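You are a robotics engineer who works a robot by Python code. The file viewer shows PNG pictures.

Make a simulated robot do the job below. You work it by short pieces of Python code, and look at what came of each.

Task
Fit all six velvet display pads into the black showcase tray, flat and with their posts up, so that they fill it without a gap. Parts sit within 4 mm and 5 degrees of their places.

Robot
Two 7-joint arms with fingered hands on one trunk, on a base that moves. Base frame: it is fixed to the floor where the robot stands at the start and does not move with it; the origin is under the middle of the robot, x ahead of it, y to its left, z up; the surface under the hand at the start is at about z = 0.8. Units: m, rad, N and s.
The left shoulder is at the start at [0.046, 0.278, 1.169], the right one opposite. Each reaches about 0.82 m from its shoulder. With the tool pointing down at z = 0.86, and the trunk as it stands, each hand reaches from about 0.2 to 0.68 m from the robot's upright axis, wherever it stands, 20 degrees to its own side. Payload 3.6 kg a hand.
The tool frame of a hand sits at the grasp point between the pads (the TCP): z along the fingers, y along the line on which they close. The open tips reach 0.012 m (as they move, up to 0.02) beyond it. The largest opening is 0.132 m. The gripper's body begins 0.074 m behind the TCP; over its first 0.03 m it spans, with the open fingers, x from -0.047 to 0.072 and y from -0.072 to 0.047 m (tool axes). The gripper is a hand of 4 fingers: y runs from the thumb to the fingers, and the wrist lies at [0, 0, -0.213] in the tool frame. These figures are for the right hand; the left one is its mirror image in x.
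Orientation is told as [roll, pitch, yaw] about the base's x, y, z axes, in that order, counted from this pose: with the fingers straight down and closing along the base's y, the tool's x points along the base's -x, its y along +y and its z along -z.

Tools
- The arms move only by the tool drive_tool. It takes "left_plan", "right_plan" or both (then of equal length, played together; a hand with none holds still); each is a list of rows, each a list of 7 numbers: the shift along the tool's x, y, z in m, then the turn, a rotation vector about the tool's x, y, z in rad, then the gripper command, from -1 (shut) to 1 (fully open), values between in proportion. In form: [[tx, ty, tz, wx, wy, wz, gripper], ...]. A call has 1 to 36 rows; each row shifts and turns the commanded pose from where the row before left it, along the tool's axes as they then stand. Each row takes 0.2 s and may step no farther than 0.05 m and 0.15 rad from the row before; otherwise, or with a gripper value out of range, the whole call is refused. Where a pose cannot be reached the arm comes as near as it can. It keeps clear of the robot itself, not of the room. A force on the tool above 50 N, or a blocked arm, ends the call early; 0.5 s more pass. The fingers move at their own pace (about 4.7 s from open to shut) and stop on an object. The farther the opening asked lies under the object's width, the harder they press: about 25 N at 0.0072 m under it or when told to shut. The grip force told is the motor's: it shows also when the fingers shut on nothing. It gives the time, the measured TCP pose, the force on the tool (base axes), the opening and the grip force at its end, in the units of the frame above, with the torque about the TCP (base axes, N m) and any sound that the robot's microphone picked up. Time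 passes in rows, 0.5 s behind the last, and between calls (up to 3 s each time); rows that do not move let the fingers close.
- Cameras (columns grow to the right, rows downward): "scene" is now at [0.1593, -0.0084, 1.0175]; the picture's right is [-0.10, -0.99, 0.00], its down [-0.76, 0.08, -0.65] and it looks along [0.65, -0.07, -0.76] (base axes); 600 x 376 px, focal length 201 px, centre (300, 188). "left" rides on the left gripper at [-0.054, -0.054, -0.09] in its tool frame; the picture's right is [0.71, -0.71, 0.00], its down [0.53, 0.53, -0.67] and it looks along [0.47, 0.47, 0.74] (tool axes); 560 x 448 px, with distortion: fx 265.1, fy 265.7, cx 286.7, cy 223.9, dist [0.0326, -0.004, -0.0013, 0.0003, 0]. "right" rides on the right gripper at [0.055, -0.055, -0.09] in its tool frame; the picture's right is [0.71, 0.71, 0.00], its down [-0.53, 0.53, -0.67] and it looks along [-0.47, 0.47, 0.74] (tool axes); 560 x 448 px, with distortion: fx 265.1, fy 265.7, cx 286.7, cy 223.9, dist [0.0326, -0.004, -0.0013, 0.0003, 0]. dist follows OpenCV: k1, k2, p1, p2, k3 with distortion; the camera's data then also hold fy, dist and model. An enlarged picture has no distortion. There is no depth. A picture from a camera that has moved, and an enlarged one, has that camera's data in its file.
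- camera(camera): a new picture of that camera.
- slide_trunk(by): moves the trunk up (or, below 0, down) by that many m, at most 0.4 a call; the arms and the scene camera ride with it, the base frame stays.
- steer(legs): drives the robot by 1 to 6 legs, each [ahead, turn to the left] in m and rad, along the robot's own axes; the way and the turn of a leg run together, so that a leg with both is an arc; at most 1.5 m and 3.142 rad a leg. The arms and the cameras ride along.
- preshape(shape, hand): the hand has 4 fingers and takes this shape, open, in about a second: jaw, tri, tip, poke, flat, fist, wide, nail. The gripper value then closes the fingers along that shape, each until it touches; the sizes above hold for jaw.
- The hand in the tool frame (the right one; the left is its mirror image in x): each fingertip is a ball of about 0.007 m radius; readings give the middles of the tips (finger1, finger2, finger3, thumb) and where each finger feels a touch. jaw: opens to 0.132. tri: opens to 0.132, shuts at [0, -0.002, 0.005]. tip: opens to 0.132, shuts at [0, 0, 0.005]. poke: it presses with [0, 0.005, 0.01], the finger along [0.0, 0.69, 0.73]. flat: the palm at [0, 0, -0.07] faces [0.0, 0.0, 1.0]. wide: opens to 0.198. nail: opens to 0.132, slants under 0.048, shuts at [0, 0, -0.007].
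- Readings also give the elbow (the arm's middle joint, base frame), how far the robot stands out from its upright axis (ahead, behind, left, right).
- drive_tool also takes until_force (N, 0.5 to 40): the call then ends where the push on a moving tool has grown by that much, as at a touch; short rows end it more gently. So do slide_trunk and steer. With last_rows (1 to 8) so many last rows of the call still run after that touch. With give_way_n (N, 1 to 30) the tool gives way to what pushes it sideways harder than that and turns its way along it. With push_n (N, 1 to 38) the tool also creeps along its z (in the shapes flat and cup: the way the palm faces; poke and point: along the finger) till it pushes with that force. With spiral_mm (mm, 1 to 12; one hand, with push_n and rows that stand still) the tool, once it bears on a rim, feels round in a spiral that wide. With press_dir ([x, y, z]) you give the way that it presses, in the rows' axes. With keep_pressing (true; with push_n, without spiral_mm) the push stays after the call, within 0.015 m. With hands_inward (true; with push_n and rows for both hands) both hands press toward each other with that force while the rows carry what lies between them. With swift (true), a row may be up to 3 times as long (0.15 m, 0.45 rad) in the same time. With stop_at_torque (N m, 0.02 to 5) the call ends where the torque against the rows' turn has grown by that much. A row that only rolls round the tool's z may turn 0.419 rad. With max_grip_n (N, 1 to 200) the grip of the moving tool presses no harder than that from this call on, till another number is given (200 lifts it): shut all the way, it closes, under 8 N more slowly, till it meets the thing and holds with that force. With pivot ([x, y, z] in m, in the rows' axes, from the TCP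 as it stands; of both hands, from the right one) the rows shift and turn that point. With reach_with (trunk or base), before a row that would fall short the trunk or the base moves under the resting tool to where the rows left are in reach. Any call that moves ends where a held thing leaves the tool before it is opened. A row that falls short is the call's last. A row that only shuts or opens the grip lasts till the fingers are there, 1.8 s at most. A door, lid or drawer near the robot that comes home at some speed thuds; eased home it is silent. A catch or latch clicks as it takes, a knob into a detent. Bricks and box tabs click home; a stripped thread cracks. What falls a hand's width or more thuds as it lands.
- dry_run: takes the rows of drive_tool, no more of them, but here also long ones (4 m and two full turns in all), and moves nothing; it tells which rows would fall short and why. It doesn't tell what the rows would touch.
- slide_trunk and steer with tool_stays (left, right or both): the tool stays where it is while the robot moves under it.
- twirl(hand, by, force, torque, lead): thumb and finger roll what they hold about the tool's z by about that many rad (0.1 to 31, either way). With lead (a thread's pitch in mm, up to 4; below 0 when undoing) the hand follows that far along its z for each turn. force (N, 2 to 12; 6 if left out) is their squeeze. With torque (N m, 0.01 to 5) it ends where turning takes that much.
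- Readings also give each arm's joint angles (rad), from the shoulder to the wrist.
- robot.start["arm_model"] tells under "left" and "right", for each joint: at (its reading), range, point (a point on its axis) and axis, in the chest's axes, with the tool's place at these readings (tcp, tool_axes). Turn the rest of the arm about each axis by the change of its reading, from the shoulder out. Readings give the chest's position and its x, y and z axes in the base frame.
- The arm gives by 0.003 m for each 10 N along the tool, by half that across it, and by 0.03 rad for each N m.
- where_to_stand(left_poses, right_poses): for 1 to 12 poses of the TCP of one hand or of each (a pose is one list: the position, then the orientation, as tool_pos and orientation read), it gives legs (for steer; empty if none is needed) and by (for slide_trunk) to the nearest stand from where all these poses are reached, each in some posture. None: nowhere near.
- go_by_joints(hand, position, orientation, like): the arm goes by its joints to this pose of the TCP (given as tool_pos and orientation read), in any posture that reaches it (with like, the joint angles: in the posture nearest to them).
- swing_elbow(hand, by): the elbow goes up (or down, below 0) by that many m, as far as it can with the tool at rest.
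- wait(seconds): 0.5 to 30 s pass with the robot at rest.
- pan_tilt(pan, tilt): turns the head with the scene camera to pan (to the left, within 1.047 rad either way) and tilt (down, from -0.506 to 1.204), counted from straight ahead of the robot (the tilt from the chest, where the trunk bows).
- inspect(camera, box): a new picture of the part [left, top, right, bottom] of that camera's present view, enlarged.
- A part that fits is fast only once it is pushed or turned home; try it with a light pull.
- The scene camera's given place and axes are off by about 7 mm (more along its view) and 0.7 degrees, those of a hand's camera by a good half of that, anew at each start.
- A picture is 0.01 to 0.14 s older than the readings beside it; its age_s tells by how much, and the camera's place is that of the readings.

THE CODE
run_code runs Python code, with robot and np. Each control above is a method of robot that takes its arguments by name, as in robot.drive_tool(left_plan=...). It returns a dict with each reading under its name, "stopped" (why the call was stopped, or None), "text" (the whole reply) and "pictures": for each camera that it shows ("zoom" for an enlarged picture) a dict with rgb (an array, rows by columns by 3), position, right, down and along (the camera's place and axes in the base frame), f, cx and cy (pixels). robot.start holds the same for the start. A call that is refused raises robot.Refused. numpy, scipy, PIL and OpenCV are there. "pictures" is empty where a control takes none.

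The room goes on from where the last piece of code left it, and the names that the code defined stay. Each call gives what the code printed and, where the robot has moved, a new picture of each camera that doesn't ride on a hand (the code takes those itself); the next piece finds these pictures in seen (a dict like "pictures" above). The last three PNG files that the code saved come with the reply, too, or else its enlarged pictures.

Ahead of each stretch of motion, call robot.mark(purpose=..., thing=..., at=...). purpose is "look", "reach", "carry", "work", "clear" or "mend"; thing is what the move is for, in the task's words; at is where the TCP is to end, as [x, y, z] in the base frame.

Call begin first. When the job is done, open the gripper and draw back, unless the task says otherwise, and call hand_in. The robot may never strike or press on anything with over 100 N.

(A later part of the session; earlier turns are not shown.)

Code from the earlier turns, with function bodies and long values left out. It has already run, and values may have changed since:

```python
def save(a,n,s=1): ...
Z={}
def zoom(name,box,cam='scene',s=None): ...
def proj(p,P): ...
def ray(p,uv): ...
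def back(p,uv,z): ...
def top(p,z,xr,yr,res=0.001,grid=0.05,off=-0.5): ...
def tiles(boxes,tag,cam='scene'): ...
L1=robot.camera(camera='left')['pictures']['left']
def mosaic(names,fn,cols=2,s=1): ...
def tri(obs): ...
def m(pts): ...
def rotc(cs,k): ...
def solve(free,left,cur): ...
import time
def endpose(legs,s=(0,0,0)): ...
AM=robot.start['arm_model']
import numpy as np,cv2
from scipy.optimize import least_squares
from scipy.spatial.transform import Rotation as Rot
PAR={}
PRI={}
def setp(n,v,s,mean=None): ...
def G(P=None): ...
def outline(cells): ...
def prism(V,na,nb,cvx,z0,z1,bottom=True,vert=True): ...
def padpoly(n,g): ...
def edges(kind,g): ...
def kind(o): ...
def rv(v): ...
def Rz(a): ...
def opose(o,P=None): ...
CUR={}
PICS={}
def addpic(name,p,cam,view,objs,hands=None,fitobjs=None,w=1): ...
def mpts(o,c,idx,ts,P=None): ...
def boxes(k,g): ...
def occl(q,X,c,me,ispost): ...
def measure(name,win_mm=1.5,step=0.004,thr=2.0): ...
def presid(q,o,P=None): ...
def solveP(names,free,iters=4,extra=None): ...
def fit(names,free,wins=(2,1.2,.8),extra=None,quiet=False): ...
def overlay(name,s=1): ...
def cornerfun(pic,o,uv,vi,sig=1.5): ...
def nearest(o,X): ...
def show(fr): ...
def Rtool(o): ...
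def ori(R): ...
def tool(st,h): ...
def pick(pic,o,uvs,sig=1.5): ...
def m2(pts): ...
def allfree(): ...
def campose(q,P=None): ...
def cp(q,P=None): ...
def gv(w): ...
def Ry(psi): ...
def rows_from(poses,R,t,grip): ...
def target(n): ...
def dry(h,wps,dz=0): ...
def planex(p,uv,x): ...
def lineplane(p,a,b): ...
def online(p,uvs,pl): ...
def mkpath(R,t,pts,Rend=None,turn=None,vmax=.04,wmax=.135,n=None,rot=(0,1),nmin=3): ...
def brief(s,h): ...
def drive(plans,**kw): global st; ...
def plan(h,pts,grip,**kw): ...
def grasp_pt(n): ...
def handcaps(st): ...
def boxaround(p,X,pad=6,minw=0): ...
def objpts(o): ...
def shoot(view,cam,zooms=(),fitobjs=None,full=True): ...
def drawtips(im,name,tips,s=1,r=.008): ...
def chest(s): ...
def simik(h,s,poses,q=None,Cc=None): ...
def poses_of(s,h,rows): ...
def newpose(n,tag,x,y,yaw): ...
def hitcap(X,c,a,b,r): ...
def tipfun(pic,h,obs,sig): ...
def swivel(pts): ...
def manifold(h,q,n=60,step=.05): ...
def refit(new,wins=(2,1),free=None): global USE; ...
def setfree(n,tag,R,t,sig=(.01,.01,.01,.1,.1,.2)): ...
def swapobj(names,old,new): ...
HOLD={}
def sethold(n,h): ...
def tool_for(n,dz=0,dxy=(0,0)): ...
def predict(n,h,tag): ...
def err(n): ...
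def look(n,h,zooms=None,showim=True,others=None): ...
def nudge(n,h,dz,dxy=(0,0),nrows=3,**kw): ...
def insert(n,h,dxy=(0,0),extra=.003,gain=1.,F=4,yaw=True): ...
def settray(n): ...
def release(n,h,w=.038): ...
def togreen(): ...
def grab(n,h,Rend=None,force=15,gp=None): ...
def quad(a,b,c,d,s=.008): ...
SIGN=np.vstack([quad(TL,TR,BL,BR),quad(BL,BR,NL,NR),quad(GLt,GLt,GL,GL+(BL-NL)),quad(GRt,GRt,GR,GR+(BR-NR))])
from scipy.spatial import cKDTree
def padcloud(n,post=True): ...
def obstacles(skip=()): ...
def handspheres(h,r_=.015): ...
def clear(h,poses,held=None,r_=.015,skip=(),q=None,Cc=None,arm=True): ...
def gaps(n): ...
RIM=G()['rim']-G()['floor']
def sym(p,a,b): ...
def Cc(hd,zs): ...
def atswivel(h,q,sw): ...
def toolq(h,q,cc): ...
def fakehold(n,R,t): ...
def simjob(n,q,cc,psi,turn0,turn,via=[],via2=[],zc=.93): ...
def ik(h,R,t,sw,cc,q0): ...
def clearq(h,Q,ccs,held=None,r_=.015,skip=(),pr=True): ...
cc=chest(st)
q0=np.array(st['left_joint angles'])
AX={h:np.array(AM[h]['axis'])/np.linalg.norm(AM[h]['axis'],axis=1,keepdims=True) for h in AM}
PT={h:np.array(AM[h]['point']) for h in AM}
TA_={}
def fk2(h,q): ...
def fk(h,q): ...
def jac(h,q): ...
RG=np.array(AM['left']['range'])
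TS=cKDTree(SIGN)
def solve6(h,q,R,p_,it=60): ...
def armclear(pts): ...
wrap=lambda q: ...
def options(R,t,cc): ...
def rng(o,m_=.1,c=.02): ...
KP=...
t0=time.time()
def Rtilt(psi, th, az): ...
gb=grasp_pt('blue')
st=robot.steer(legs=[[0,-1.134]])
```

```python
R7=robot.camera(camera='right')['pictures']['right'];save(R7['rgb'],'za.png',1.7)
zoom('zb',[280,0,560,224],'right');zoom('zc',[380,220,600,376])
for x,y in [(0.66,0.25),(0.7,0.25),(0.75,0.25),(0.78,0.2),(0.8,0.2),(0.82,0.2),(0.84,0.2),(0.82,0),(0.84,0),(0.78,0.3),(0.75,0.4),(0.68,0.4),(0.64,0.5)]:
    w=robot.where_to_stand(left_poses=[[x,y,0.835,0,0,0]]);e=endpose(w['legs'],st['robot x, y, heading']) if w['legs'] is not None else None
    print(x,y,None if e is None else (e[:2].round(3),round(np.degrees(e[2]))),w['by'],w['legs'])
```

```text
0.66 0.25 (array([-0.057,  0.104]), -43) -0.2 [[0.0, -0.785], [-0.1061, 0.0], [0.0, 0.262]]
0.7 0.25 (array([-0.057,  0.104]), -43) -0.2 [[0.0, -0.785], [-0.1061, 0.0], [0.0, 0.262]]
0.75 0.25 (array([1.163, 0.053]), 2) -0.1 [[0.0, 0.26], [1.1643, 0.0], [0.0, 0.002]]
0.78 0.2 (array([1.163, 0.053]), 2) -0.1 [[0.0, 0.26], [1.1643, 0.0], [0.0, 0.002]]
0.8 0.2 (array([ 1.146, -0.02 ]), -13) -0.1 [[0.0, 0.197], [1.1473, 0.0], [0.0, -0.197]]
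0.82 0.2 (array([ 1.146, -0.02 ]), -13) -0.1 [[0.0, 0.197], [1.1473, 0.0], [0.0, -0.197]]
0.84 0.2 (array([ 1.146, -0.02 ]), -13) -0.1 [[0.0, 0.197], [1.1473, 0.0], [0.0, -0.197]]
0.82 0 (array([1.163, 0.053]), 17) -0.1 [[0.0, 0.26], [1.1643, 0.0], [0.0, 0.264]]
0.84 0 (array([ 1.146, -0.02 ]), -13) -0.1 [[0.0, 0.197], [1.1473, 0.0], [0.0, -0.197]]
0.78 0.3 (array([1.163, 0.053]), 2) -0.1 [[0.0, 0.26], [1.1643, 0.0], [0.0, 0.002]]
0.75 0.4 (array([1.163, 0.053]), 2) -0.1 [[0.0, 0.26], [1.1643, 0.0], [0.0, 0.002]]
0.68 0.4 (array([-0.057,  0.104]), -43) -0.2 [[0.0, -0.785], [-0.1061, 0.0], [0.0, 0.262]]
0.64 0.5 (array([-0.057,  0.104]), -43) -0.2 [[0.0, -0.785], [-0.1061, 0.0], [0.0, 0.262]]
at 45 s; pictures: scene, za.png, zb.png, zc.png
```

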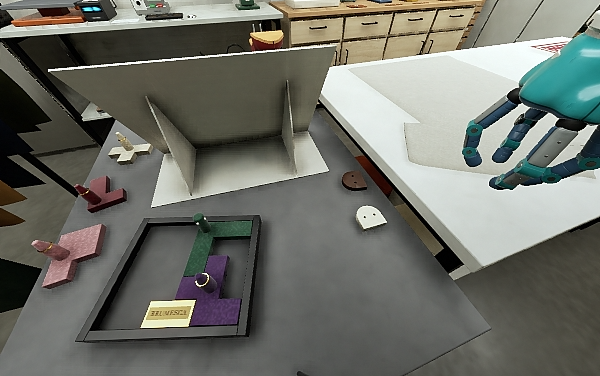

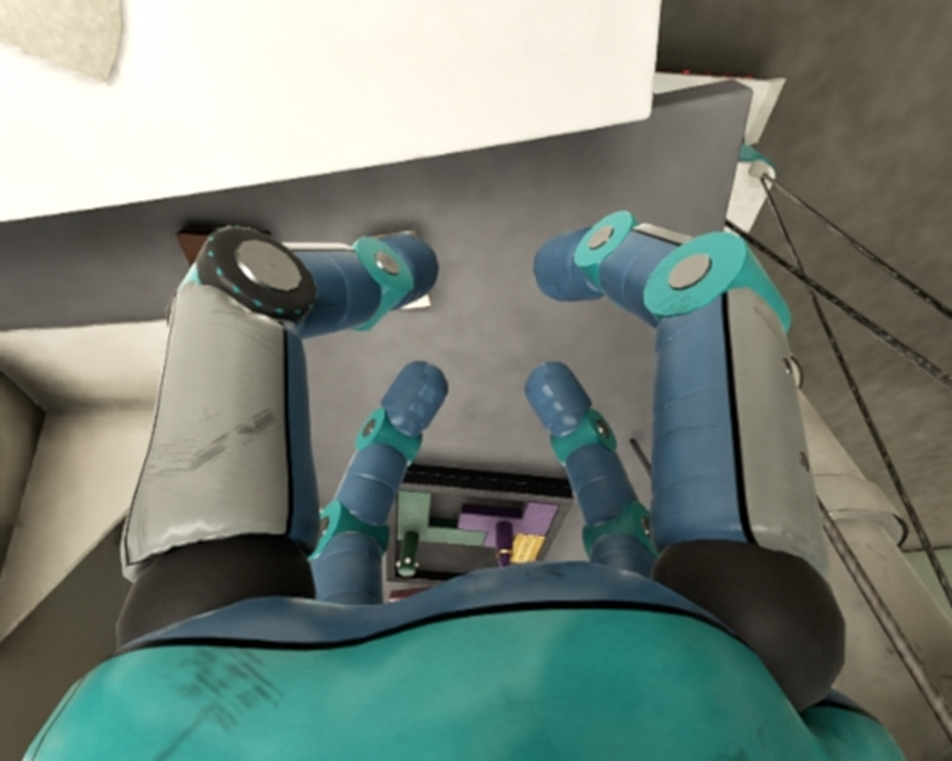

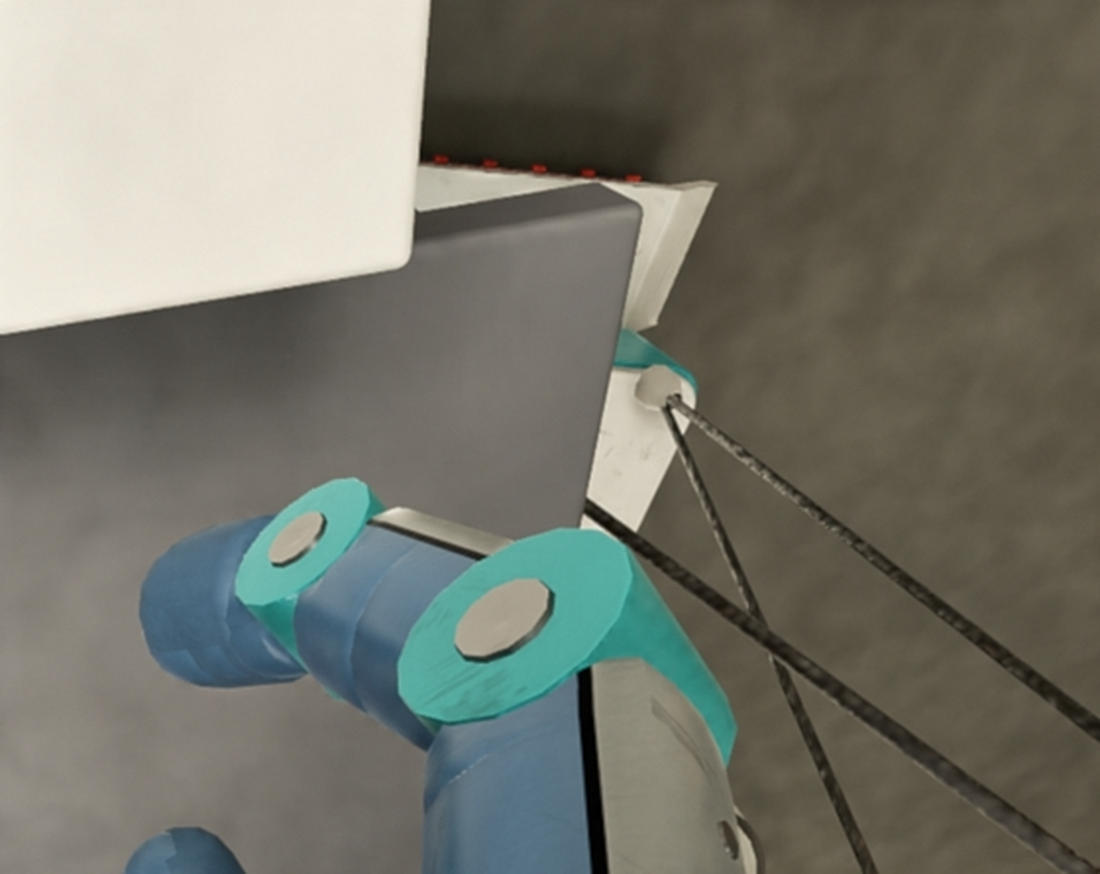

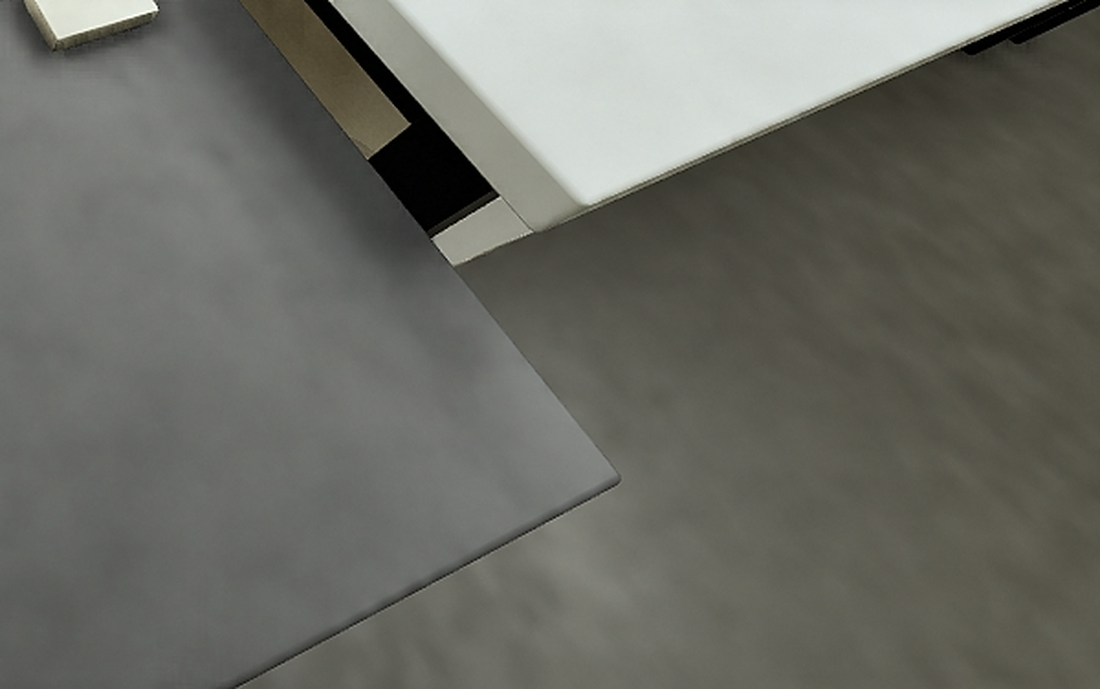

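```python
x,y,hd=st['robot x, y, heading'];Rb=Rz(hd)
for z in (0,.05,.1,.15,.2): print(z,Rb.T@(back(Z['zb'],np.array([(715,183)])*560/1100,z)[0]-[x,y,0]))
print('table corner',back(Z['zb'],np.array([(642,208)])*560/1100,.7987))
L3=robot.camera(camera='left')['pictures']['left']
save(top(L3,0.0,(-2.2,0.6),(-1.6,2.0),0.004,0.25),'za.png');save(top(R7,0.0,(-2.2,0.6),(-1.6,2.0),0.004,0.25),'zb.png');save(top(L1,0.0,(-2.2,0.6),(-1.6,2.0),0.004,0.25),'zc.png')
```

```text
0 [-0.2914 -0.2175  0.    ]
0.05 [-0.2639 -0.2236  0.05  ]
0.1 [-0.2364 -0.2298  0.1   ]
0.15 [-0.2089 -0.236   0.15  ]
0.2 [-0.1814 -0.2422  0.2   ]
table corner [[ 0.0875 -0.3243  0.7987]]
at 45 s; pictures: za.png, zb.png, zc.png
```

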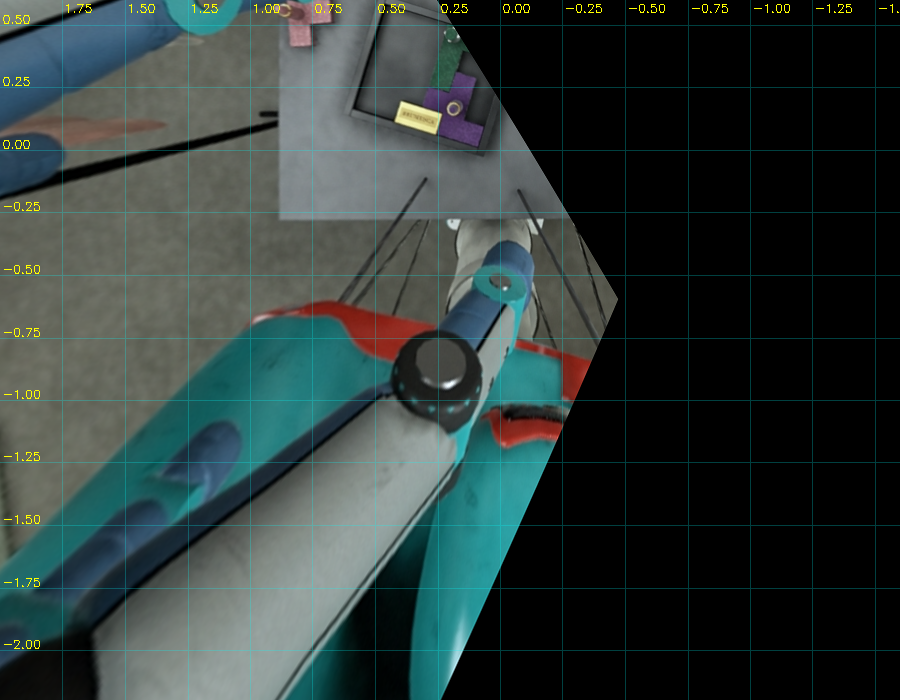

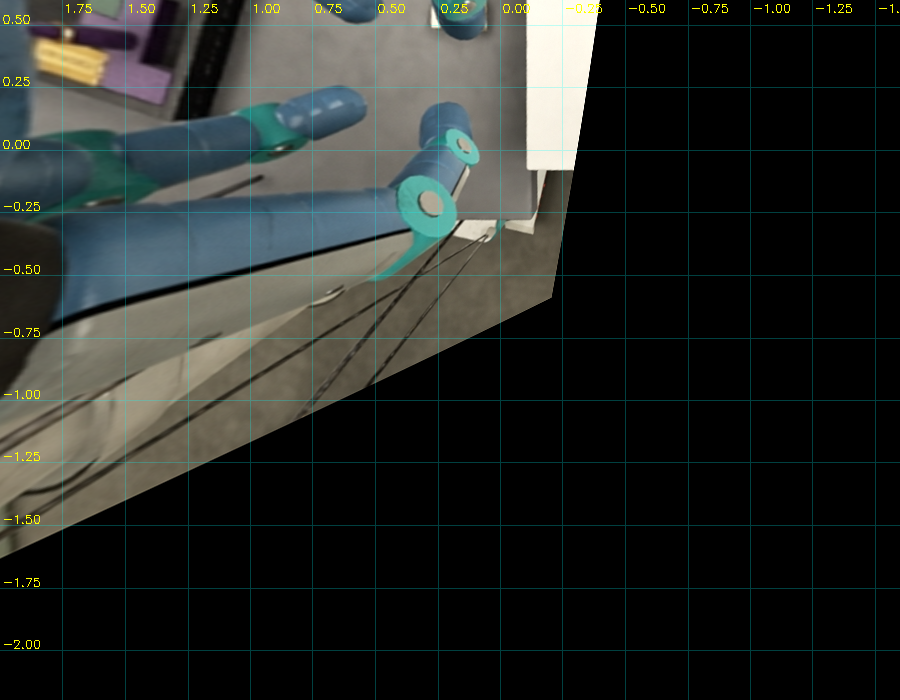

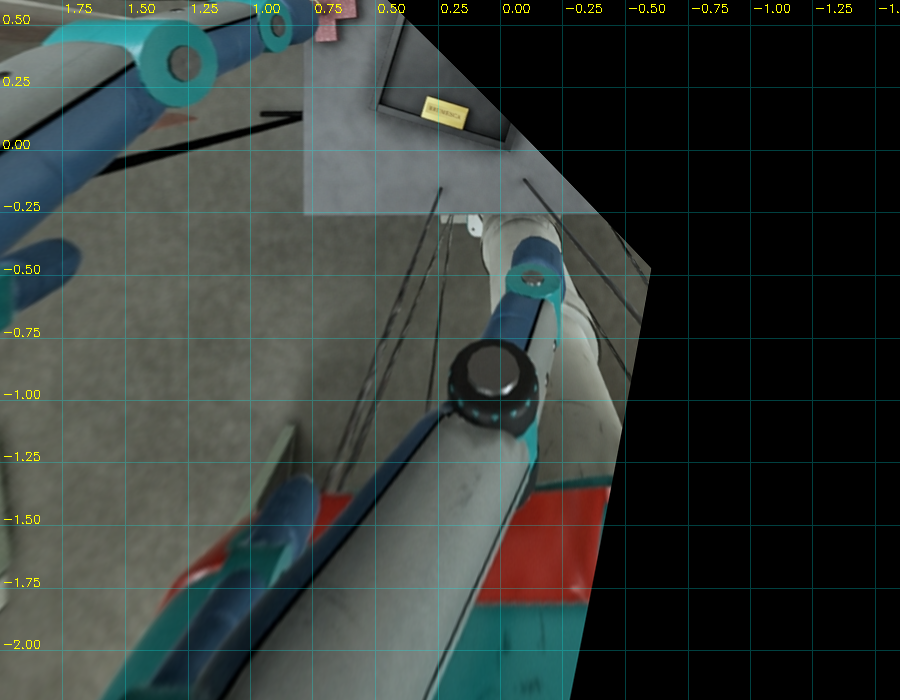

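```python
robot.mark(purpose='reach',thing='dark red velvet display pad',at=grasp_pt('red').tolist())
st=robot.steer(legs=[[-0.25,0]]);print(st['stopped'],st['robot x, y, heading'],st['stands out'])
S2=robot.camera(camera='scene')['pictures']['scene'];save(S2['rgb'],'za.png',2.5)
L4=robot.camera(camera='left')['pictures']['left'];R8=robot.camera(camera='right')['pictures']['right']
save(L4['rgb'],'zb.png',2);save(R8['rgb'],'zc.png',2)
```

```text
None [-0.2446, 0.0663, -0.23] [0.386, 0.261, 0.472, 0.605]
at 47 s; pictures: scene, za.png, zb.png, zc.png
```

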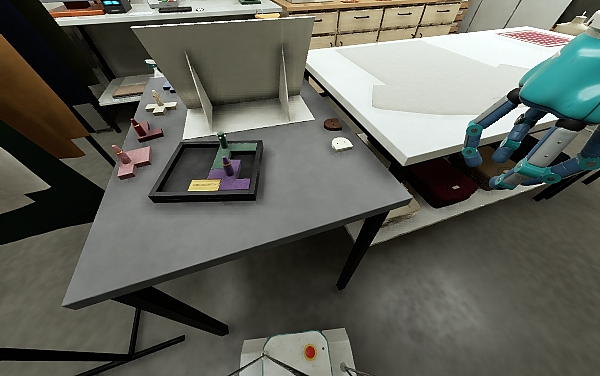

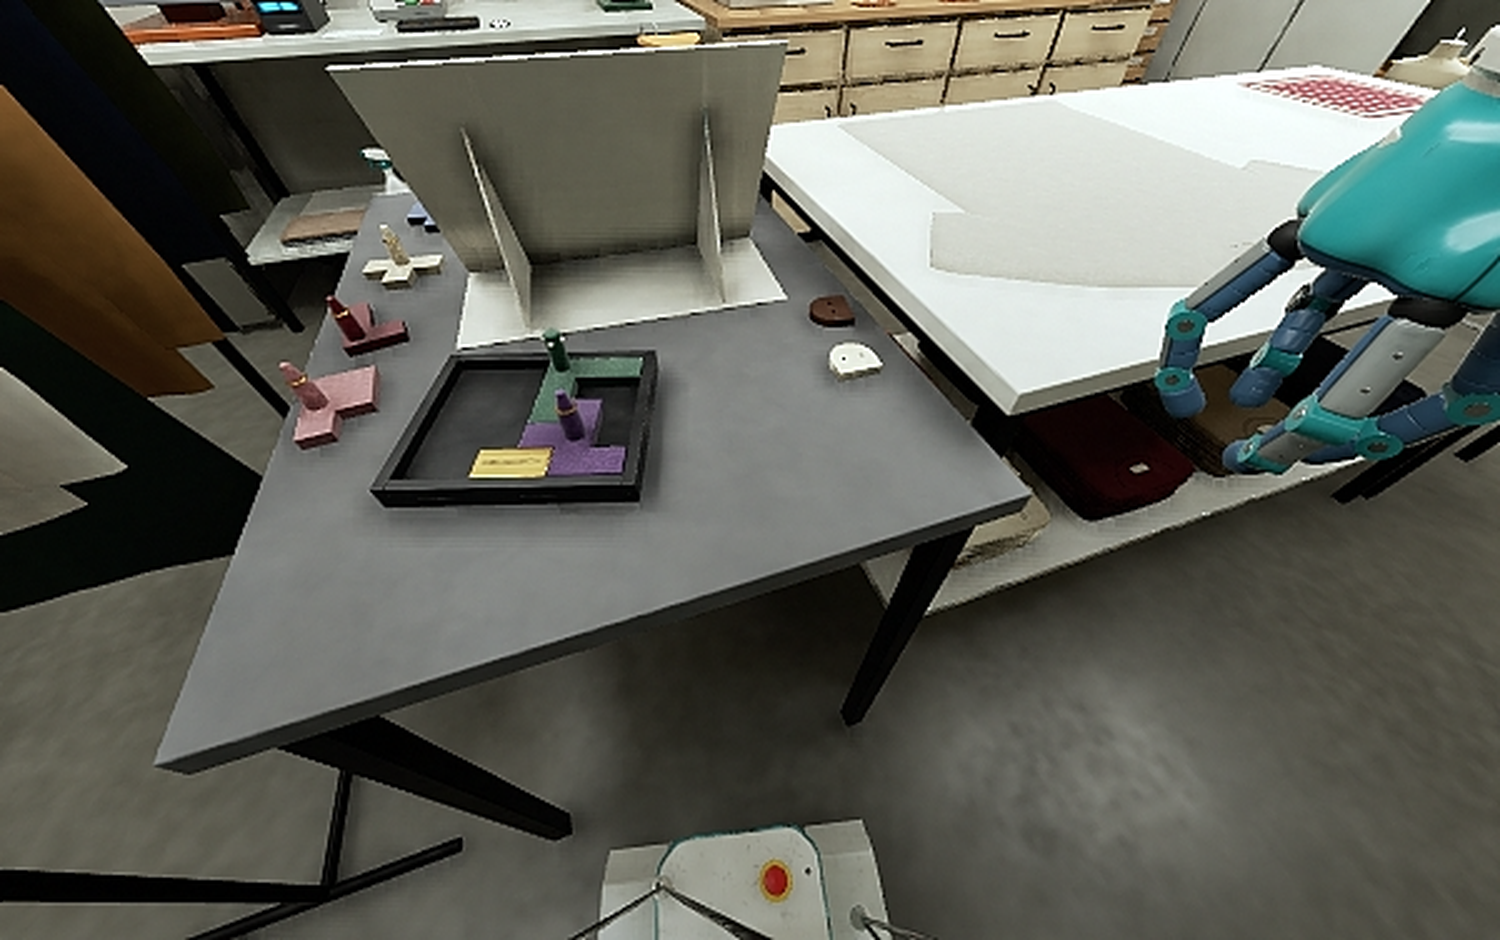

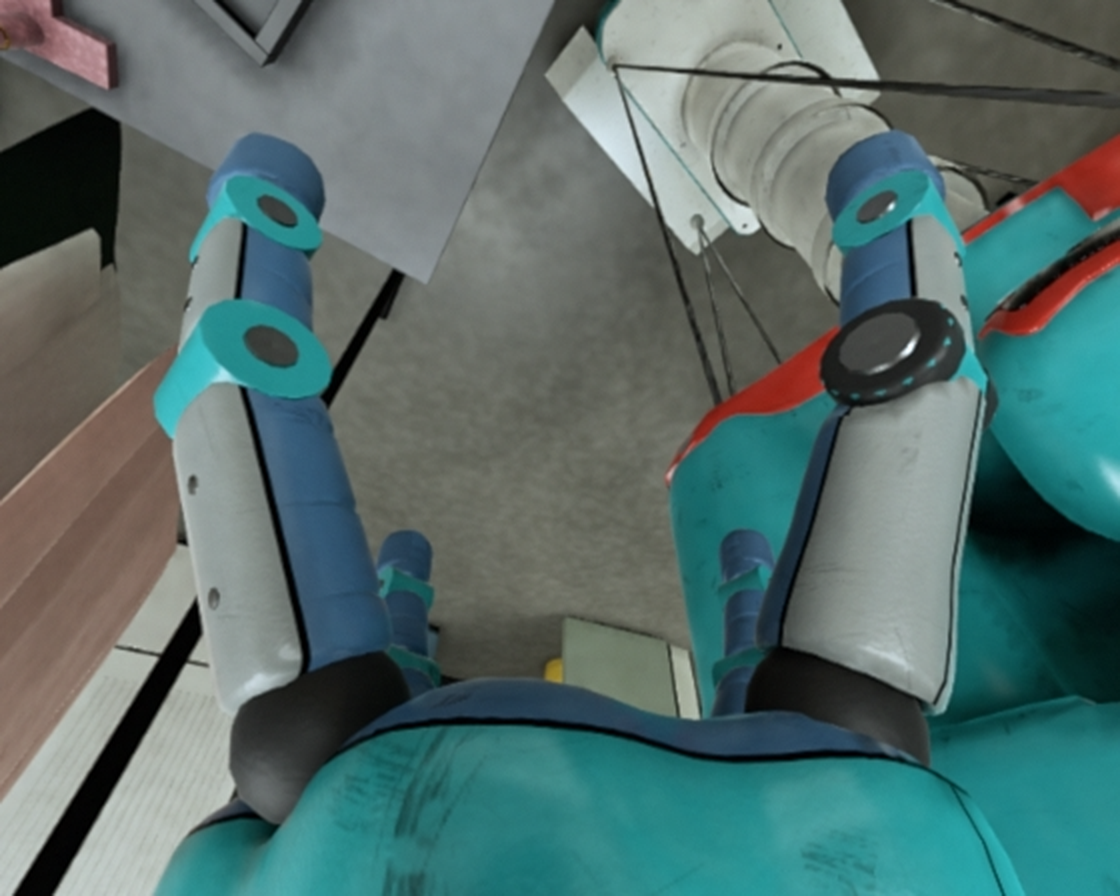

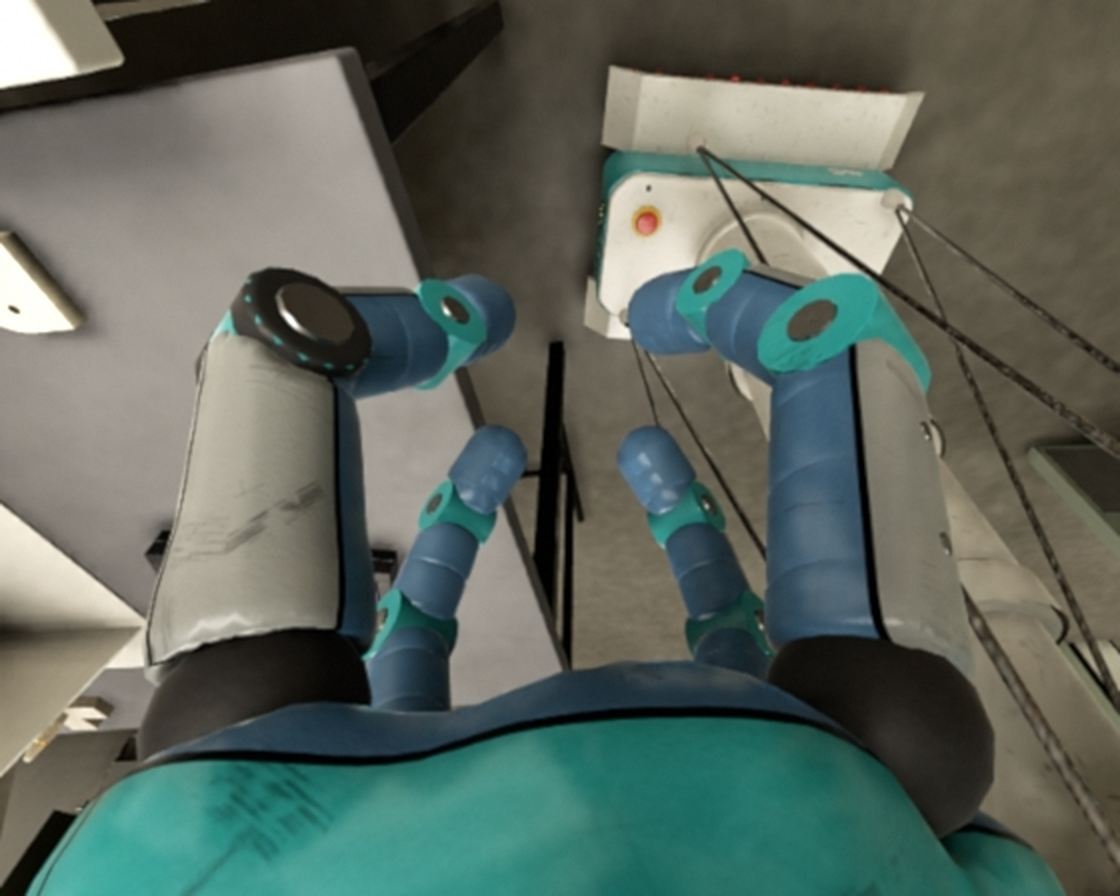

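```python
objs=list(CUR.values())
addpic('S2',S2,'scene','S2',objs);addpic('L4',L4,'left','L4',objs);addpic('R8',R8,'right','R8',objs)
n1=shoot('S2','scene',['tray',(190,290,270,350),(310,250,390,310),(230,310,370,376),(90,60,200,190)],fitobjs=[CUR[x] for x in CUR if x!='blue'],full=False)
PRI['v_S2']=(np.zeros(6),np.array([.005]*3+[.01]*3))
fit([n1[0],n1[4]],['v_S2'],wins=(6,4,2,1));print(PAR['v_S2'])
x,y,hd=st['robot x, y, heading'];Rb=Rz(hd);rb_=lambda X:Rb.T@(X-[x,y,0])
print('FR',rb_(tri([(cp('S2'),(862/2.5,820/2.5)),(cp('R8'),(611/2,66/2))])))
print('FL',rb_(tri([(cp('S2'),(609/2.5,850/2.5)),(cp('R8'),(585/2,325/2)),(cp('L4'),(545/2,76/2))])))
print('RR',rb_(back(cp('R8'),(924/2,92/2),.06)[0]))
print('right leg',back(cp('S2'),np.array([(841,714),(849,727),(862,721)])/2.5,0),back(cp('R8'),np.array([(503,28),(499,2)])/2,0))
print('left leg',back(cp('S2'),np.array([(571,814),(572,834),(553,840)])/2.5,0),back(cp('R8'),np.array([(550,342),(563,341)])/2,0))
print('rack foot',back(cp('S2'),np.array([(463,845)])/2.5,0.01))
print('table',back(cp('S2'),np.array([(155,764),(1031,493)])/2.5,.7987),planex(cp('S2'),np.array([(190,774),(1020,510)])/2.5,.085))
print('hide',tri([(cp('S2'),(127/2.5,468/2.5)),(cp('S1'),(198/2.5,652/2.5))]))
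mosaic([overlay(n1[0]),PICS[n1[1]]['p']['rgb'],PICS[n1[2]]['p']['rgb'],overlay(n1[4])],'za.png')
```

```text
S2_0 {'tray@0': (536, 0.12), 'red@0': (33, 0.13), 'pink@0': (46, 0.09), 'purple@T3': (105, 0.25), 'green@T8': (104, 0.34)}
S2_4 {'tray@0': (183, 0.15), 'cream@0': (120, 0.22), 'red@0': (106, 0.16), 'pink@0': (117, 0.11), 'purple@T3': (79, 0.33), 'green@T8': (80, 0.41)}
[ 0.0008 -0.0005 -0.0004 -0.0004  0.0004  0.0001]
FR [ 0.2419 -0.2162  0.0877]
FL [0.2425 0.2228 0.0906]
RR [-0.2633 -0.2134  0.06  ]
right leg [[ 0.1297 -0.2608  0.    ]
 [ 0.101  -0.2657  0.    ]
 [ 0.1026 -0.2972  0.    ]] [[ 0.1037 -0.2619  0.    ]
 [ 0.1024 -0.293   0.    ]]
left leg [[0.1356 0.3078 0.    ]
 [0.1031 0.3092 0.    ]
 [0.1054 0.3437 0.    ]] [[0.131  0.311  0.    ]
 [0.1003 0.3129 0.    ]]
rack foot [[0.1497 0.4987 0.01  ]]
table [[ 0.0858  0.358   0.7987]
 [ 0.0862 -0.3156  0.7987]] [[ 0.085   0.3585  0.7714]
 [ 0.085  -0.3143  0.7744]]
hide [0.3711 0.4651 0.8159]
at 47 s; pictures: za.png
```

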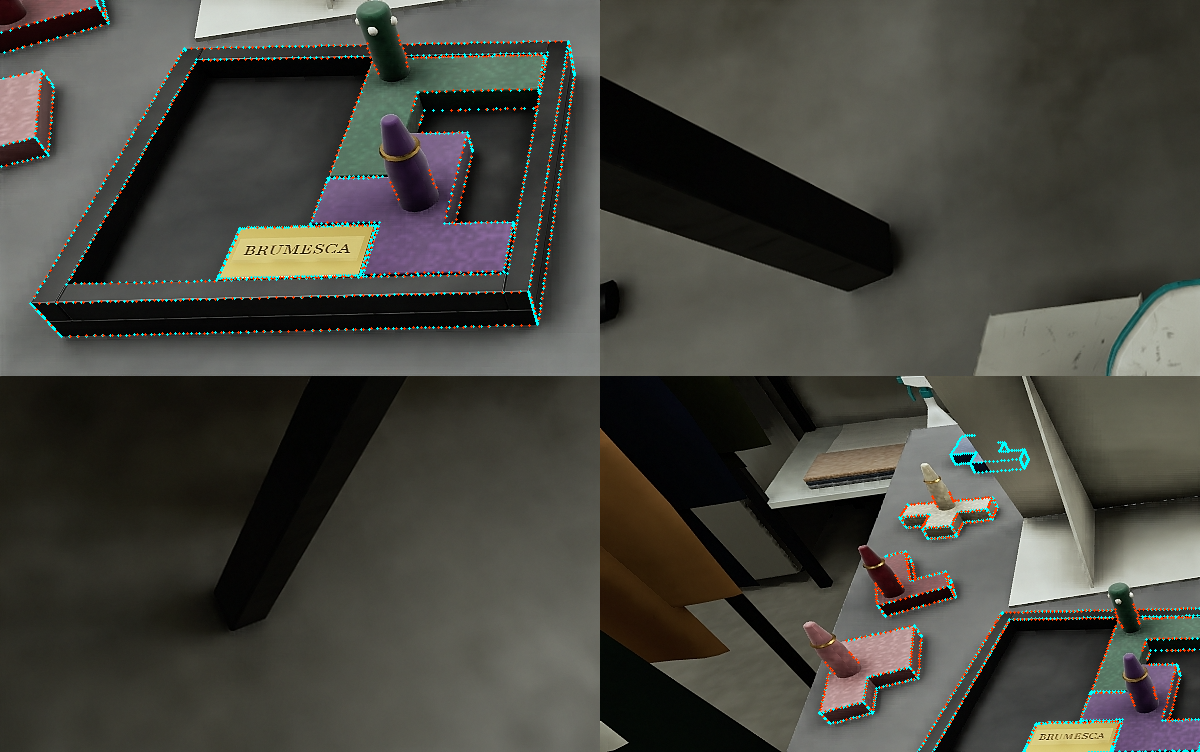

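```python
def stand(hd,ms=.033,mf=.03):
    a=np.radians(hd);f=np.array([np.cos(a),np.sin(a)]);n=np.array([-f[1],f[0]])
    return n*(n@[.102,.310]-.222-ms)+f*(f@[.102,-.263]-.255-mf)
def Cs(hd,zs,xy=None):
    xy=stand(hd) if xy is None else xy;return Rz(np.radians(hd)),np.array([*xy,zs-.018])
for hd in(-45,-52,-58,-64):
    print('==',hd,stand(hd))
    for zs in(1.36,1.41): print(zs,'  '.join('%s %s'%(k,rng(options(Ry(hd),v,Cs(hd,zs)))) for k,v in KP.items()))
    for zs in(1.17,1.2,1.23,1.26):
        cc=Cs(hd,zs);S=cc[0]@[.035,.279,0]+cc[1];az=np.degrees(np.arctan2(*(gb-S)[[1,0]]));row=[]
        for th in(20,25,30,35):
            o=options(Rtilt(hd,th,az),gb,cc);o=o[o[:,1]>.1]
            row.append('%d: '%th+('--' if not len(o) else '%s best %.3f q4 %.2f'%(rng(o,c=.025),o[:,2].max(),o[0,7])))
        print('  blue',zs,' | '.join(row))
LEGS=np.vstack([quad(np.array([.102,a,0]),np.array([.133,a,0]),np.array([.102,b,0]),np.array([.133,b,0]))[:,:2] for a,b in[(-.295,-.263),(.31,.343)]]+[np.c_[np.full(30,.135),np.linspace(.49,.96,30)]])
def basecheck(legs,s):
    s=np.array(s,float);out=[]
    for a,t in legs:
        m_=[9,9,9]
        for f in np.linspace(0,1,30):
            e=endpose([[a*f,t*f]],s);R2_=Rz(e[2])[:2,:2];L=(LEGS-e[:2])@R2_;d=np.maximum(np.abs(L)-[.258,.222],0)
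            el=R2_@[.313,.405]+e[:2];er=R2_@[.218,-.534]+e[:2]
            m_=np.minimum(m_,[np.hypot(*d.T).min(),min(np.hypot(max(0,.22-el[0]),max(0,.46-el[1])),np.hypot(*(el-[.14,.73])))-.07,er[0]-.07])
        s=e;print(np.round([a,t],3),'->',s[:2].round(3),round(np.degrees(s[2]),1),'base gap %.3f  elbow-rack %.3f  rear x %.2f'%tuple(m_))
    return s
s=np.array(st['robot x, y, heading']);HD=-58;tgt=np.r_[stand(HD),np.radians(HD)]
for D in(.22,.28):
  for a0 in(0,-.05):
    f=lambda v:[[a0,v[0]],[v[1],0],[0,np.radians(HD)-s[2]-v[0]],[D,0]]
    v=least_squares(lambda v:(endpose(f(v),s)-tgt)[:2],[-1.8,-.2]).x;print(D);basecheck(f(v),s)
for D in(.22,.28):
    f=lambda v:[[0,v[0]],[v[1],0],[0,np.radians(HD)-s[2]-v[0]],[D,0]]
    v=least_squares(lambda v:(endpose(f(v),s)-tgt)[:2],[1.2,.2]).x;print('fwd',D);basecheck(f(v),s)
print(back(cp('R8'),np.array([(1028,455),(1120,520),(1120,443)])/2,0))
```

```text
== -45 [0.0067 0.0447]
1.36 pinkUp -140..-114,136..141  redLo -149..-138,7..23,139..145  redUp -152..-142,15..21,144..150  mid -116..-100,14..14,144..144  crLo -97..-78,5..153  crUp 16..21,143..149  pinkT 33..76  redT 35..141  crT 46..46
1.41 pinkUp -136..-115,135..141  redLo -146..-135,1..25,139..145  redUp -148..-121,7..22,140..146  mid -130..-103,15..15,141..141  crLo --  crUp -151..-92,6..24,139..151  pinkT 29..77  redT 39..148  crT 51..55
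  blue 1.17 20: -- | 25: 15..100 best 0.034 q4 0.56 | 30: 20..129 best 0.054 q4 0.76 | 35: 22..136 best 0.062 q4 0.89
  blue 1.2 20: -- | 25: -- best 0.019 q4 0.38 | 30: 13..118 best 0.048 q4 0.66 | 35: 16..131 best 0.057 q4 0.80
  blue 1.23 20: -- | 25: -- | 30: 10..90 best 0.036 q4 0.49 | 35: 11..119 best 0.050 q4 0.68
  blue 1.26 20: -- | 25: -- | 30: -- | 35: 7..85 best 0.034 q4 0.48
== -52 [0.0036 0.0218]
1.36 pinkUp -144..-128,117..145  redLo -3..26,128..146  redUp 5..24,132..150  mid -144..-117,12..15,127..144  crLo -101..-88,-2..148  crUp -102..-95,5..26,131..149  pinkT 28..70,136..136  redT 40..143  crT --
1.41 pinkUp -141..-130,-21..-15,116..139  redLo -12..30,121..146  redUp -147..-147,-5..26,129..147  mid -142..-120,13..15,124..141  crLo -154..-95,-11..153  crUp -110..-98,-4..30,125..149  pinkT 34..73  redT 37..139  crT --
  blue 1.17 20: -- best 0.023 q4 0.52 | 25: 15..97 best 0.047 q4 0.75 | 30: 19..114 best 0.056 q4 0.90 | 35: 20..120 best 0.057 q4 1.01
  blue 1.2 20: -- best 0.005 q4 0.31 | 25: 11..77 best 0.045 q4 0.65 | 30: 12..109 best 0.057 q4 0.82 | 35: 14..115 best 0.059 q4 0.93
  blue 1.23 20: -- | 25: 3..59 best 0.036 q4 0.49 | 30: 6..88 best 0.054 q4 0.70 | 35: 9..104 best 0.057 q4 0.83
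  blue 1.26 20: -- | 25: -- | 30: 2..74 best 0.044 q4 0.53 | 35: 2..88 best 0.052 q4 0.70
== -58 [-0.0078  0.0045]
1.36 pinkUp -145..-139,-26..-10,106..144  redLo -14..34,110..146  redUp -6..29,119..148  mid -145..-129,-12..-9,9..11,115..148  crLo -105..-99,-13..135  crUp -8..35,117..154  pinkT 29..63,122..134  redT --  crT 105..118
1.41 pinkUp -142..-142,-34..-12,99..139  redLo -20..42  redUp -14..35,110..147  mid -145..-134,-23..-11,10..17,109..144  crLo --  crUp -110..-110,-16..42,105..149  pinkT 32..70,111..130  redT 41..131  crT 102..108
  blue 1.17 20: -- best 0.013 q4 0.46 | 25: 9..45 best 0.040 q4 0.72 | 30: 11..70 best 0.050 q4 0.88 | 35: 14..92 best 0.050 q4 0.99
  blue 1.2 20: -- | 25: 1..41 best 0.040 q4 0.61 | 30: 5..64 best 0.052 q4 0.79 | 35: 6..77 best 0.054 q4 0.91
  blue 1.23 20: -- | 25: -3..15 best 0.028 q4 0.43 | 30: -1..58 best 0.050 q4 0.67 | 35: 2..69 best 0.054 q4 0.81
  blue 1.26 20: -- | 25: -- | 30: -6..43 best 0.037 q4 0.48 | 35: -3..57 best 0.048 q4 0.67
== -64 [-0.0264 -0.0085]
1.36 pinkUp -151..-151,-39..-11,104..115  redLo -28..52,85..148  redUp -19..11,98..135  mid -147..-136,-26..-5,99..122  crLo -28..118  crUp -23..26,52..154  pinkT -136..-126,25..69,100..141  redT --  crT -31..-31,112..128
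1.41 pinkUp -47..-7,92..143  redLo -34..146  redUp -29..60,80..149  mid -143..-143,-33..-7,7..14,95..146  crLo --  crUp -29..151  pinkT -131..-131,27..129  redT 51..123  crT -41..-37,99..117
  blue 1.17 20: -- | 25: -- best 0.010 q4 0.49 | 30: -2..16 best 0.032 q4 0.72 | 35: 2..25 best 0.039 q4 0.86
  blue 1.2 20: -- | 25: -- | 30: -9..15 best 0.030 q4 0.61 | 35: -5..28 best 0.040 q4 0.77
  blue 1.23 20: -- | 25: -- | 30: -- best 0.016 q4 0.42 | 35: -12..24 best 0.036 q4 0.65
  blue 1.26 20: -- | 25: -- | 30: -- | 35: -- best 0.020 q4 0.43
0.22
[ 0.    -2.108] -> [-0.245  0.066] -133.9 base gap 0.083  elbow-rack 0.028  rear x -0.89
[-0.173  0.   ] -> [-0.124  0.191] -133.9 base gap 0.000  elbow-rack 0.751  rear x -0.85
[0.    1.326] -> [-0.124  0.191] -58.0 base gap 0.000  elbow-rack 0.250  rear x -0.77
[0.22 0.  ] -> [-0.008  0.004] -58.0 base gap 0.027  elbow-rack 0.250  rear x -0.53
0.22
[-0.05  -2.318] -> [-0.252  0.105] -146.0 base gap 0.081  elbow-rack 0.028  rear x -0.91
[-0.154  0.   ] -> [-0.124  0.191] -146.0 base gap 0.000  elbow-rack 0.796  rear x -0.80
[0.    1.536] -> [-0.124  0.191] -58.0 base gap 0.000  elbow-rack 0.250  rear x -0.77
[0.22 0.  ] -> [-0.008  0.004] -58.0 base gap 0.027  elbow-rack 0.250  rear x -0.53
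0.28
[ 0.    -1.807] -> [-0.245  0.066] -116.7 base gap 0.084  elbow-rack 0.028  rear x -0.89
[-0.197  0.   ] -> [-0.156  0.242] -116.7 base gap 0.000  elbow-rack 0.627  rear x -0.89
[0.    1.025] -> [-0.156  0.242] -58.0 base gap 0.000  elbow-rack 0.199  rear x -0.80
[0.28 0.  ] -> [-0.008  0.004] -58.0 base gap 0.027  elbow-rack 0.199  rear x -0.56
0.28
[-0.05  -1.988] -> [-0.259  0.106] -127.1 base gap 0.081  elbow-rack 0.028  rear x -0.91
[-0.17  0.  ] -> [-0.156  0.242] -127.1 base gap 0.000  elbow-rack 0.682  rear x -0.89
[0.    1.206] -> [-0.156  0.242] -58.0 base gap 0.000  elbow-rack 0.199  rear x -0.80
[0.28 0.  ] -> [-0.008  0.004] -58.0 base gap 0.027  elbow-rack 0.199  rear x -0.56
fwd 0.22
[0.    1.034] -> [-0.245  0.066] 46.1 base gap 0.083  elbow-rack 0.028  rear x -0.22
[0.173 0.   ] -> [-0.124  0.191] 46.1 base gap 0.000  elbow-rack 0.270  rear x 0.22
[ 0.    -1.816] -> [-0.124  0.191] -58.0 base gap 0.000  elbow-rack -0.070  rear x -0.53
[0.22 0.  ] -> [-0.008  0.004] -58.0 base gap 0.027  elbow-rack 0.250  rear x -0.53
fwd 0.28
[0.    1.334] -> [-0.245  0.066] 63.3 base gap 0.083  elbow-rack 0.028  rear x -0.22
[0.197 0.   ] -> [-0.156  0.242] 63.3 base gap 0.000  elbow-rack 0.448  rear x 0.26
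[ 0.    -2.117] -> [-0.156  0.242] -58.0 base gap 0.000  elbow-rack -0.070  rear x -0.56
[0.28 0.  ] -> [-0.008  0.004] -58.0 base gap 0.027  elbow-rack 0.199  rear x -0.56
[[-1.0988  0.8596  0.    ]
 [-1.4726  1.1886  0.    ]
 [-1.3114  0.847   0.    ]]
at 47 s; pictures: none, as the robot has not moved
```

```python
from scipy.optimize import minimize
HD=-55;tgt=np.r_[stand(HD),np.radians(HD)];print(tgt)
LC=np.array([[.102,.31],[.102,.343],[.133,.31],[.102,-.263],[.133,-.263],[.102,-.295],[.135,.49],[.135,.55],[.135,.6]])
def gapsof(legs,s):
    s=np.array(s,float);o=[]
    for a,t in legs:
        for f in np.linspace(.1,1,12):
            e=endpose([[a*f,t*f]],s);L=np.abs((LC-e[:2])@Rz(e[2])[:2,:2])-[.258,.222]
            o.append((np.hypot(*np.maximum(L,0).T)+np.minimum(L.max(1),0)).min())
        s=e
    return np.array(o)
def planbase(s,v0,last=.15,gap=.028):
    f=lambda v:[list(x) for x in np.reshape(v,(-1,2))]+([[last,0]] if last else [])
    r_=minimize(lambda v:np.sqrt(v[0::2]**2+1e-4).sum()+.35*np.sqrt(v[1::2]**2+1e-3).sum(),v0,method='SLSQP',
      constraints=[dict(type='eq',fun=lambda v:endpose(f(v),s)-tgt),dict(type='ineq',fun=lambda v:gapsof(f(v)[:len(v)//2],s)-np.r_[np.full(12*(len(v)//2-1),.06),np.full(12,gap)])],options=dict(maxiter=300))
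    print(r_.success,r_.fun);basecheck(f(r_.x),s);return f(r_.x)
lg=planbase(s,[-.05,-1.4,-.35,0,.35,.65]);lg2=planbase(s,[-.0,-1.6,-.3,0.5,.25,.35])
```

```text
[-0.0011  0.0127 -0.9599]
True 1.5768265266531039
[ 0.095 -1.386] -> [-0.192 -0.004] -92.6 base gap 0.059  elbow-rack 0.028  rear x -0.80
[-0.441  0.058] -> [-0.184  0.437] -89.3 base gap 0.059  elbow-rack 0.261  rear x -0.80
[0.322 0.598] -> [-0.087  0.136] -55.0 base gap 0.031  elbow-rack 0.261  rear x -0.79
[0.15 0.  ] -> [-0.001  0.013] -55.0 base gap 0.027  elbow-rack 0.279  rear x -0.47
True 1.5735125435436752
[ 0.094 -1.379] -> [-0.192 -0.003] -92.2 base gap 0.059  elbow-rack 0.028  rear x -0.80
[-0.441  0.019] -> [-0.179  0.438] -91.1 base gap 0.060  elbow-rack 0.273  rear x -0.80
[0.321 0.63 ] -> [-0.087  0.136] -55.0 base gap 0.031  elbow-rack 0.273  rear x -0.79
[0.15 0.  ] -> [-0.001  0.013] -55.0 base gap 0.027  elbow-rack 0.279  rear x -0.47
at 47 s; pictures: none, as the robot has not moved
```

```python
st=robot.steer(legs=[[0.05,-1.42]]);print(st['stopped'],st['robot x, y, heading'],endpose([[0.05,-1.42]],s))
s=np.array(st['robot x, y, heading']);lg=planbase(s,[-.44,0,.32,.6])
```

```text
None [-0.1621, 0.0293, -1.636] [-0.2175  0.0292 -1.65  ]
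False 1.9097536339241934
[-0.524  1.655] -> [-0.484  0.366] 1.1 base gap 0.040  elbow-rack -0.041  rear x -0.78
[ 0.463 -0.979] -> [-0.088  0.165] -55.0 base gap 0.000  elbow-rack -0.070  rear x -0.47
[0.15 0.  ] -> [-0.002  0.042] -55.0 base gap 0.017  elbow-rack 0.249  rear x -0.47
at 52 s; pictures: scene
```

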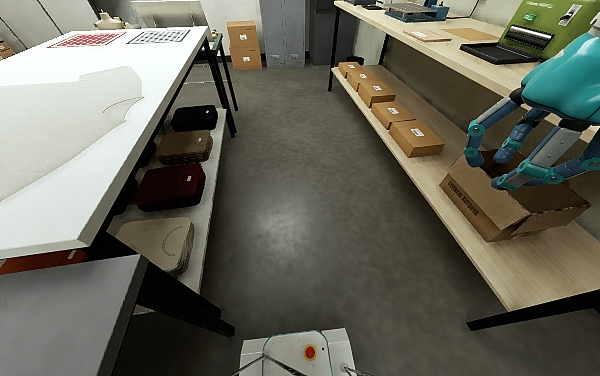

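```python
lg=[[-.06,.17],[-.40,0]];e=basecheck(lg,s)
def finalway(s,last=None):
    th=tgt[2]-s[2];v=least_squares(lambda v:(endpose([[v[0],th],[v[1],0]],s)-tgt)[:2],[.25,.2]).x
    L=[[float(v[0]),float(th)],[float(v[1]),0]];basecheck(L,s);return L
finalway(e)
st=robot.steer(legs=lg);print(st['stopped'],st['robot x, y, heading'],e)
s=np.array(st['robot x, y, heading']);lg=finalway(s)
```

```text
[-0.06  0.17] -> [-0.163  0.089] -84.0 base gap 0.038  elbow-rack 0.570  rear x -0.78
[-0.4  0. ] -> [-0.205  0.487] -84.0 base gap 0.065  elbow-rack 0.172  rear x -0.78
[0.424 0.506] -> [-0.058  0.094] -55.0 base gap 0.027  elbow-rack 0.172  rear x -0.78
[0.1 0. ] -> [-0.001  0.013] -55.0 base gap 0.027  elbow-rack 0.320  rear x -0.44
None [-0.1978, 0.4942, -1.471] [-0.2051  0.487  -1.466 ]
[0.46  0.511] -> [-0.039  0.067] -55.0 base gap 0.022  elbow-rack 0.167  rear x -0.78
[0.067 0.   ] -> [-0.001  0.013] -55.0 base gap 0.027  elbow-rack 0.347  rear x -0.42
at 55 s; pictures: scene
```

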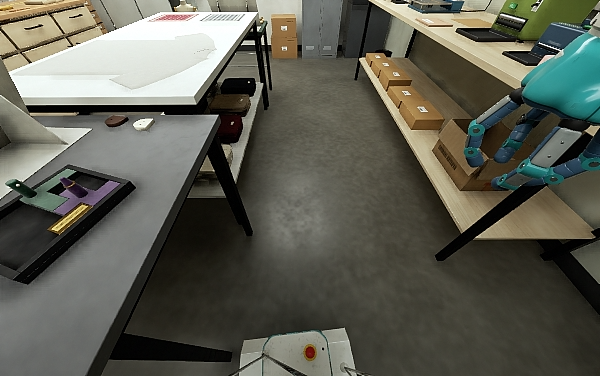

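```python
lg=[[.10,0],[.17,.36]];e=basecheck(lg,s);finalway(e)
st=robot.steer(legs=lg);print(st['stopped'],st['robot x, y, heading'],e)
s=np.array(st['robot x, y, heading']);lg=finalway(s)
```

```text
[0.1 0. ] -> [-0.188  0.395] -84.3 base gap 0.058  elbow-rack 0.167  rear x -0.78
[0.17 0.36] -> [-0.141  0.232] -63.7 base gap 0.030  elbow-rack 0.259  rear x -0.77
[0.149 0.151] -> [-0.065  0.105] -55.0 base gap 0.029  elbow-rack 0.259  rear x -0.59
[0.112 0.   ] -> [-0.001  0.013] -55.0 base gap 0.027  elbow-rack 0.310  rear x -0.45
None [-0.155, 0.2298, -1.12] [-0.1411  0.2322 -1.111 ]
[-0.019  0.16 ] -> [-0.165  0.246] -55.0 base gap 0.033  elbow-rack 0.168  rear x -0.61
[0.285 0.   ] -> [-0.001  0.013] -55.0 base gap 0.027  elbow-rack 0.168  rear x -0.55
at 58 s; pictures: scene
```

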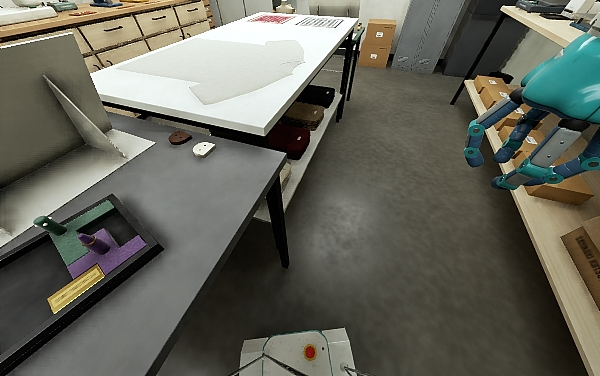

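```python
lg=[[.01,.18],[.18,0]];e=basecheck(lg,s)
st=robot.steer(legs=lg);print(st['stopped'],st['robot x, y, heading'],e)
s=np.array(st['robot x, y, heading'])
for d in(.05,.06,.07,.08,.09):basecheck([[d,0]],s)
zoom('zb',[300,0,560,300],'left')
```

```text
[0.01 0.18] -> [-0.15   0.221] -53.9 base gap 0.034  elbow-rack 0.183  rear x -0.61
[0.18 0.  ] -> [-0.044  0.076] -53.9 base gap 0.034  elbow-rack 0.183  rear x -0.52
None [-0.0425, 0.0813, -0.934] [-0.0437  0.0759 -0.94  ]
[0.05 0.  ] -> [-0.013  0.041] -53.5 base gap 0.030  elbow-rack 0.320  rear x -0.41
[0.06 0.  ] -> [-0.007  0.033] -53.5 base gap 0.030  elbow-rack 0.320  rear x -0.41
[0.07 0.  ] -> [-0.001  0.025] -53.5 base gap 0.030  elbow-rack 0.320  rear x -0.41
[0.08 0.  ] -> [0.005 0.017] -53.5 base gap 0.025  elbow-rack 0.320  rear x -0.41
[0.09 0.  ] -> [0.011 0.009] -53.5 base gap 0.015  elbow-rack 0.320  rear x -0.41
at 61 s; pictures: scene, zb.png
```

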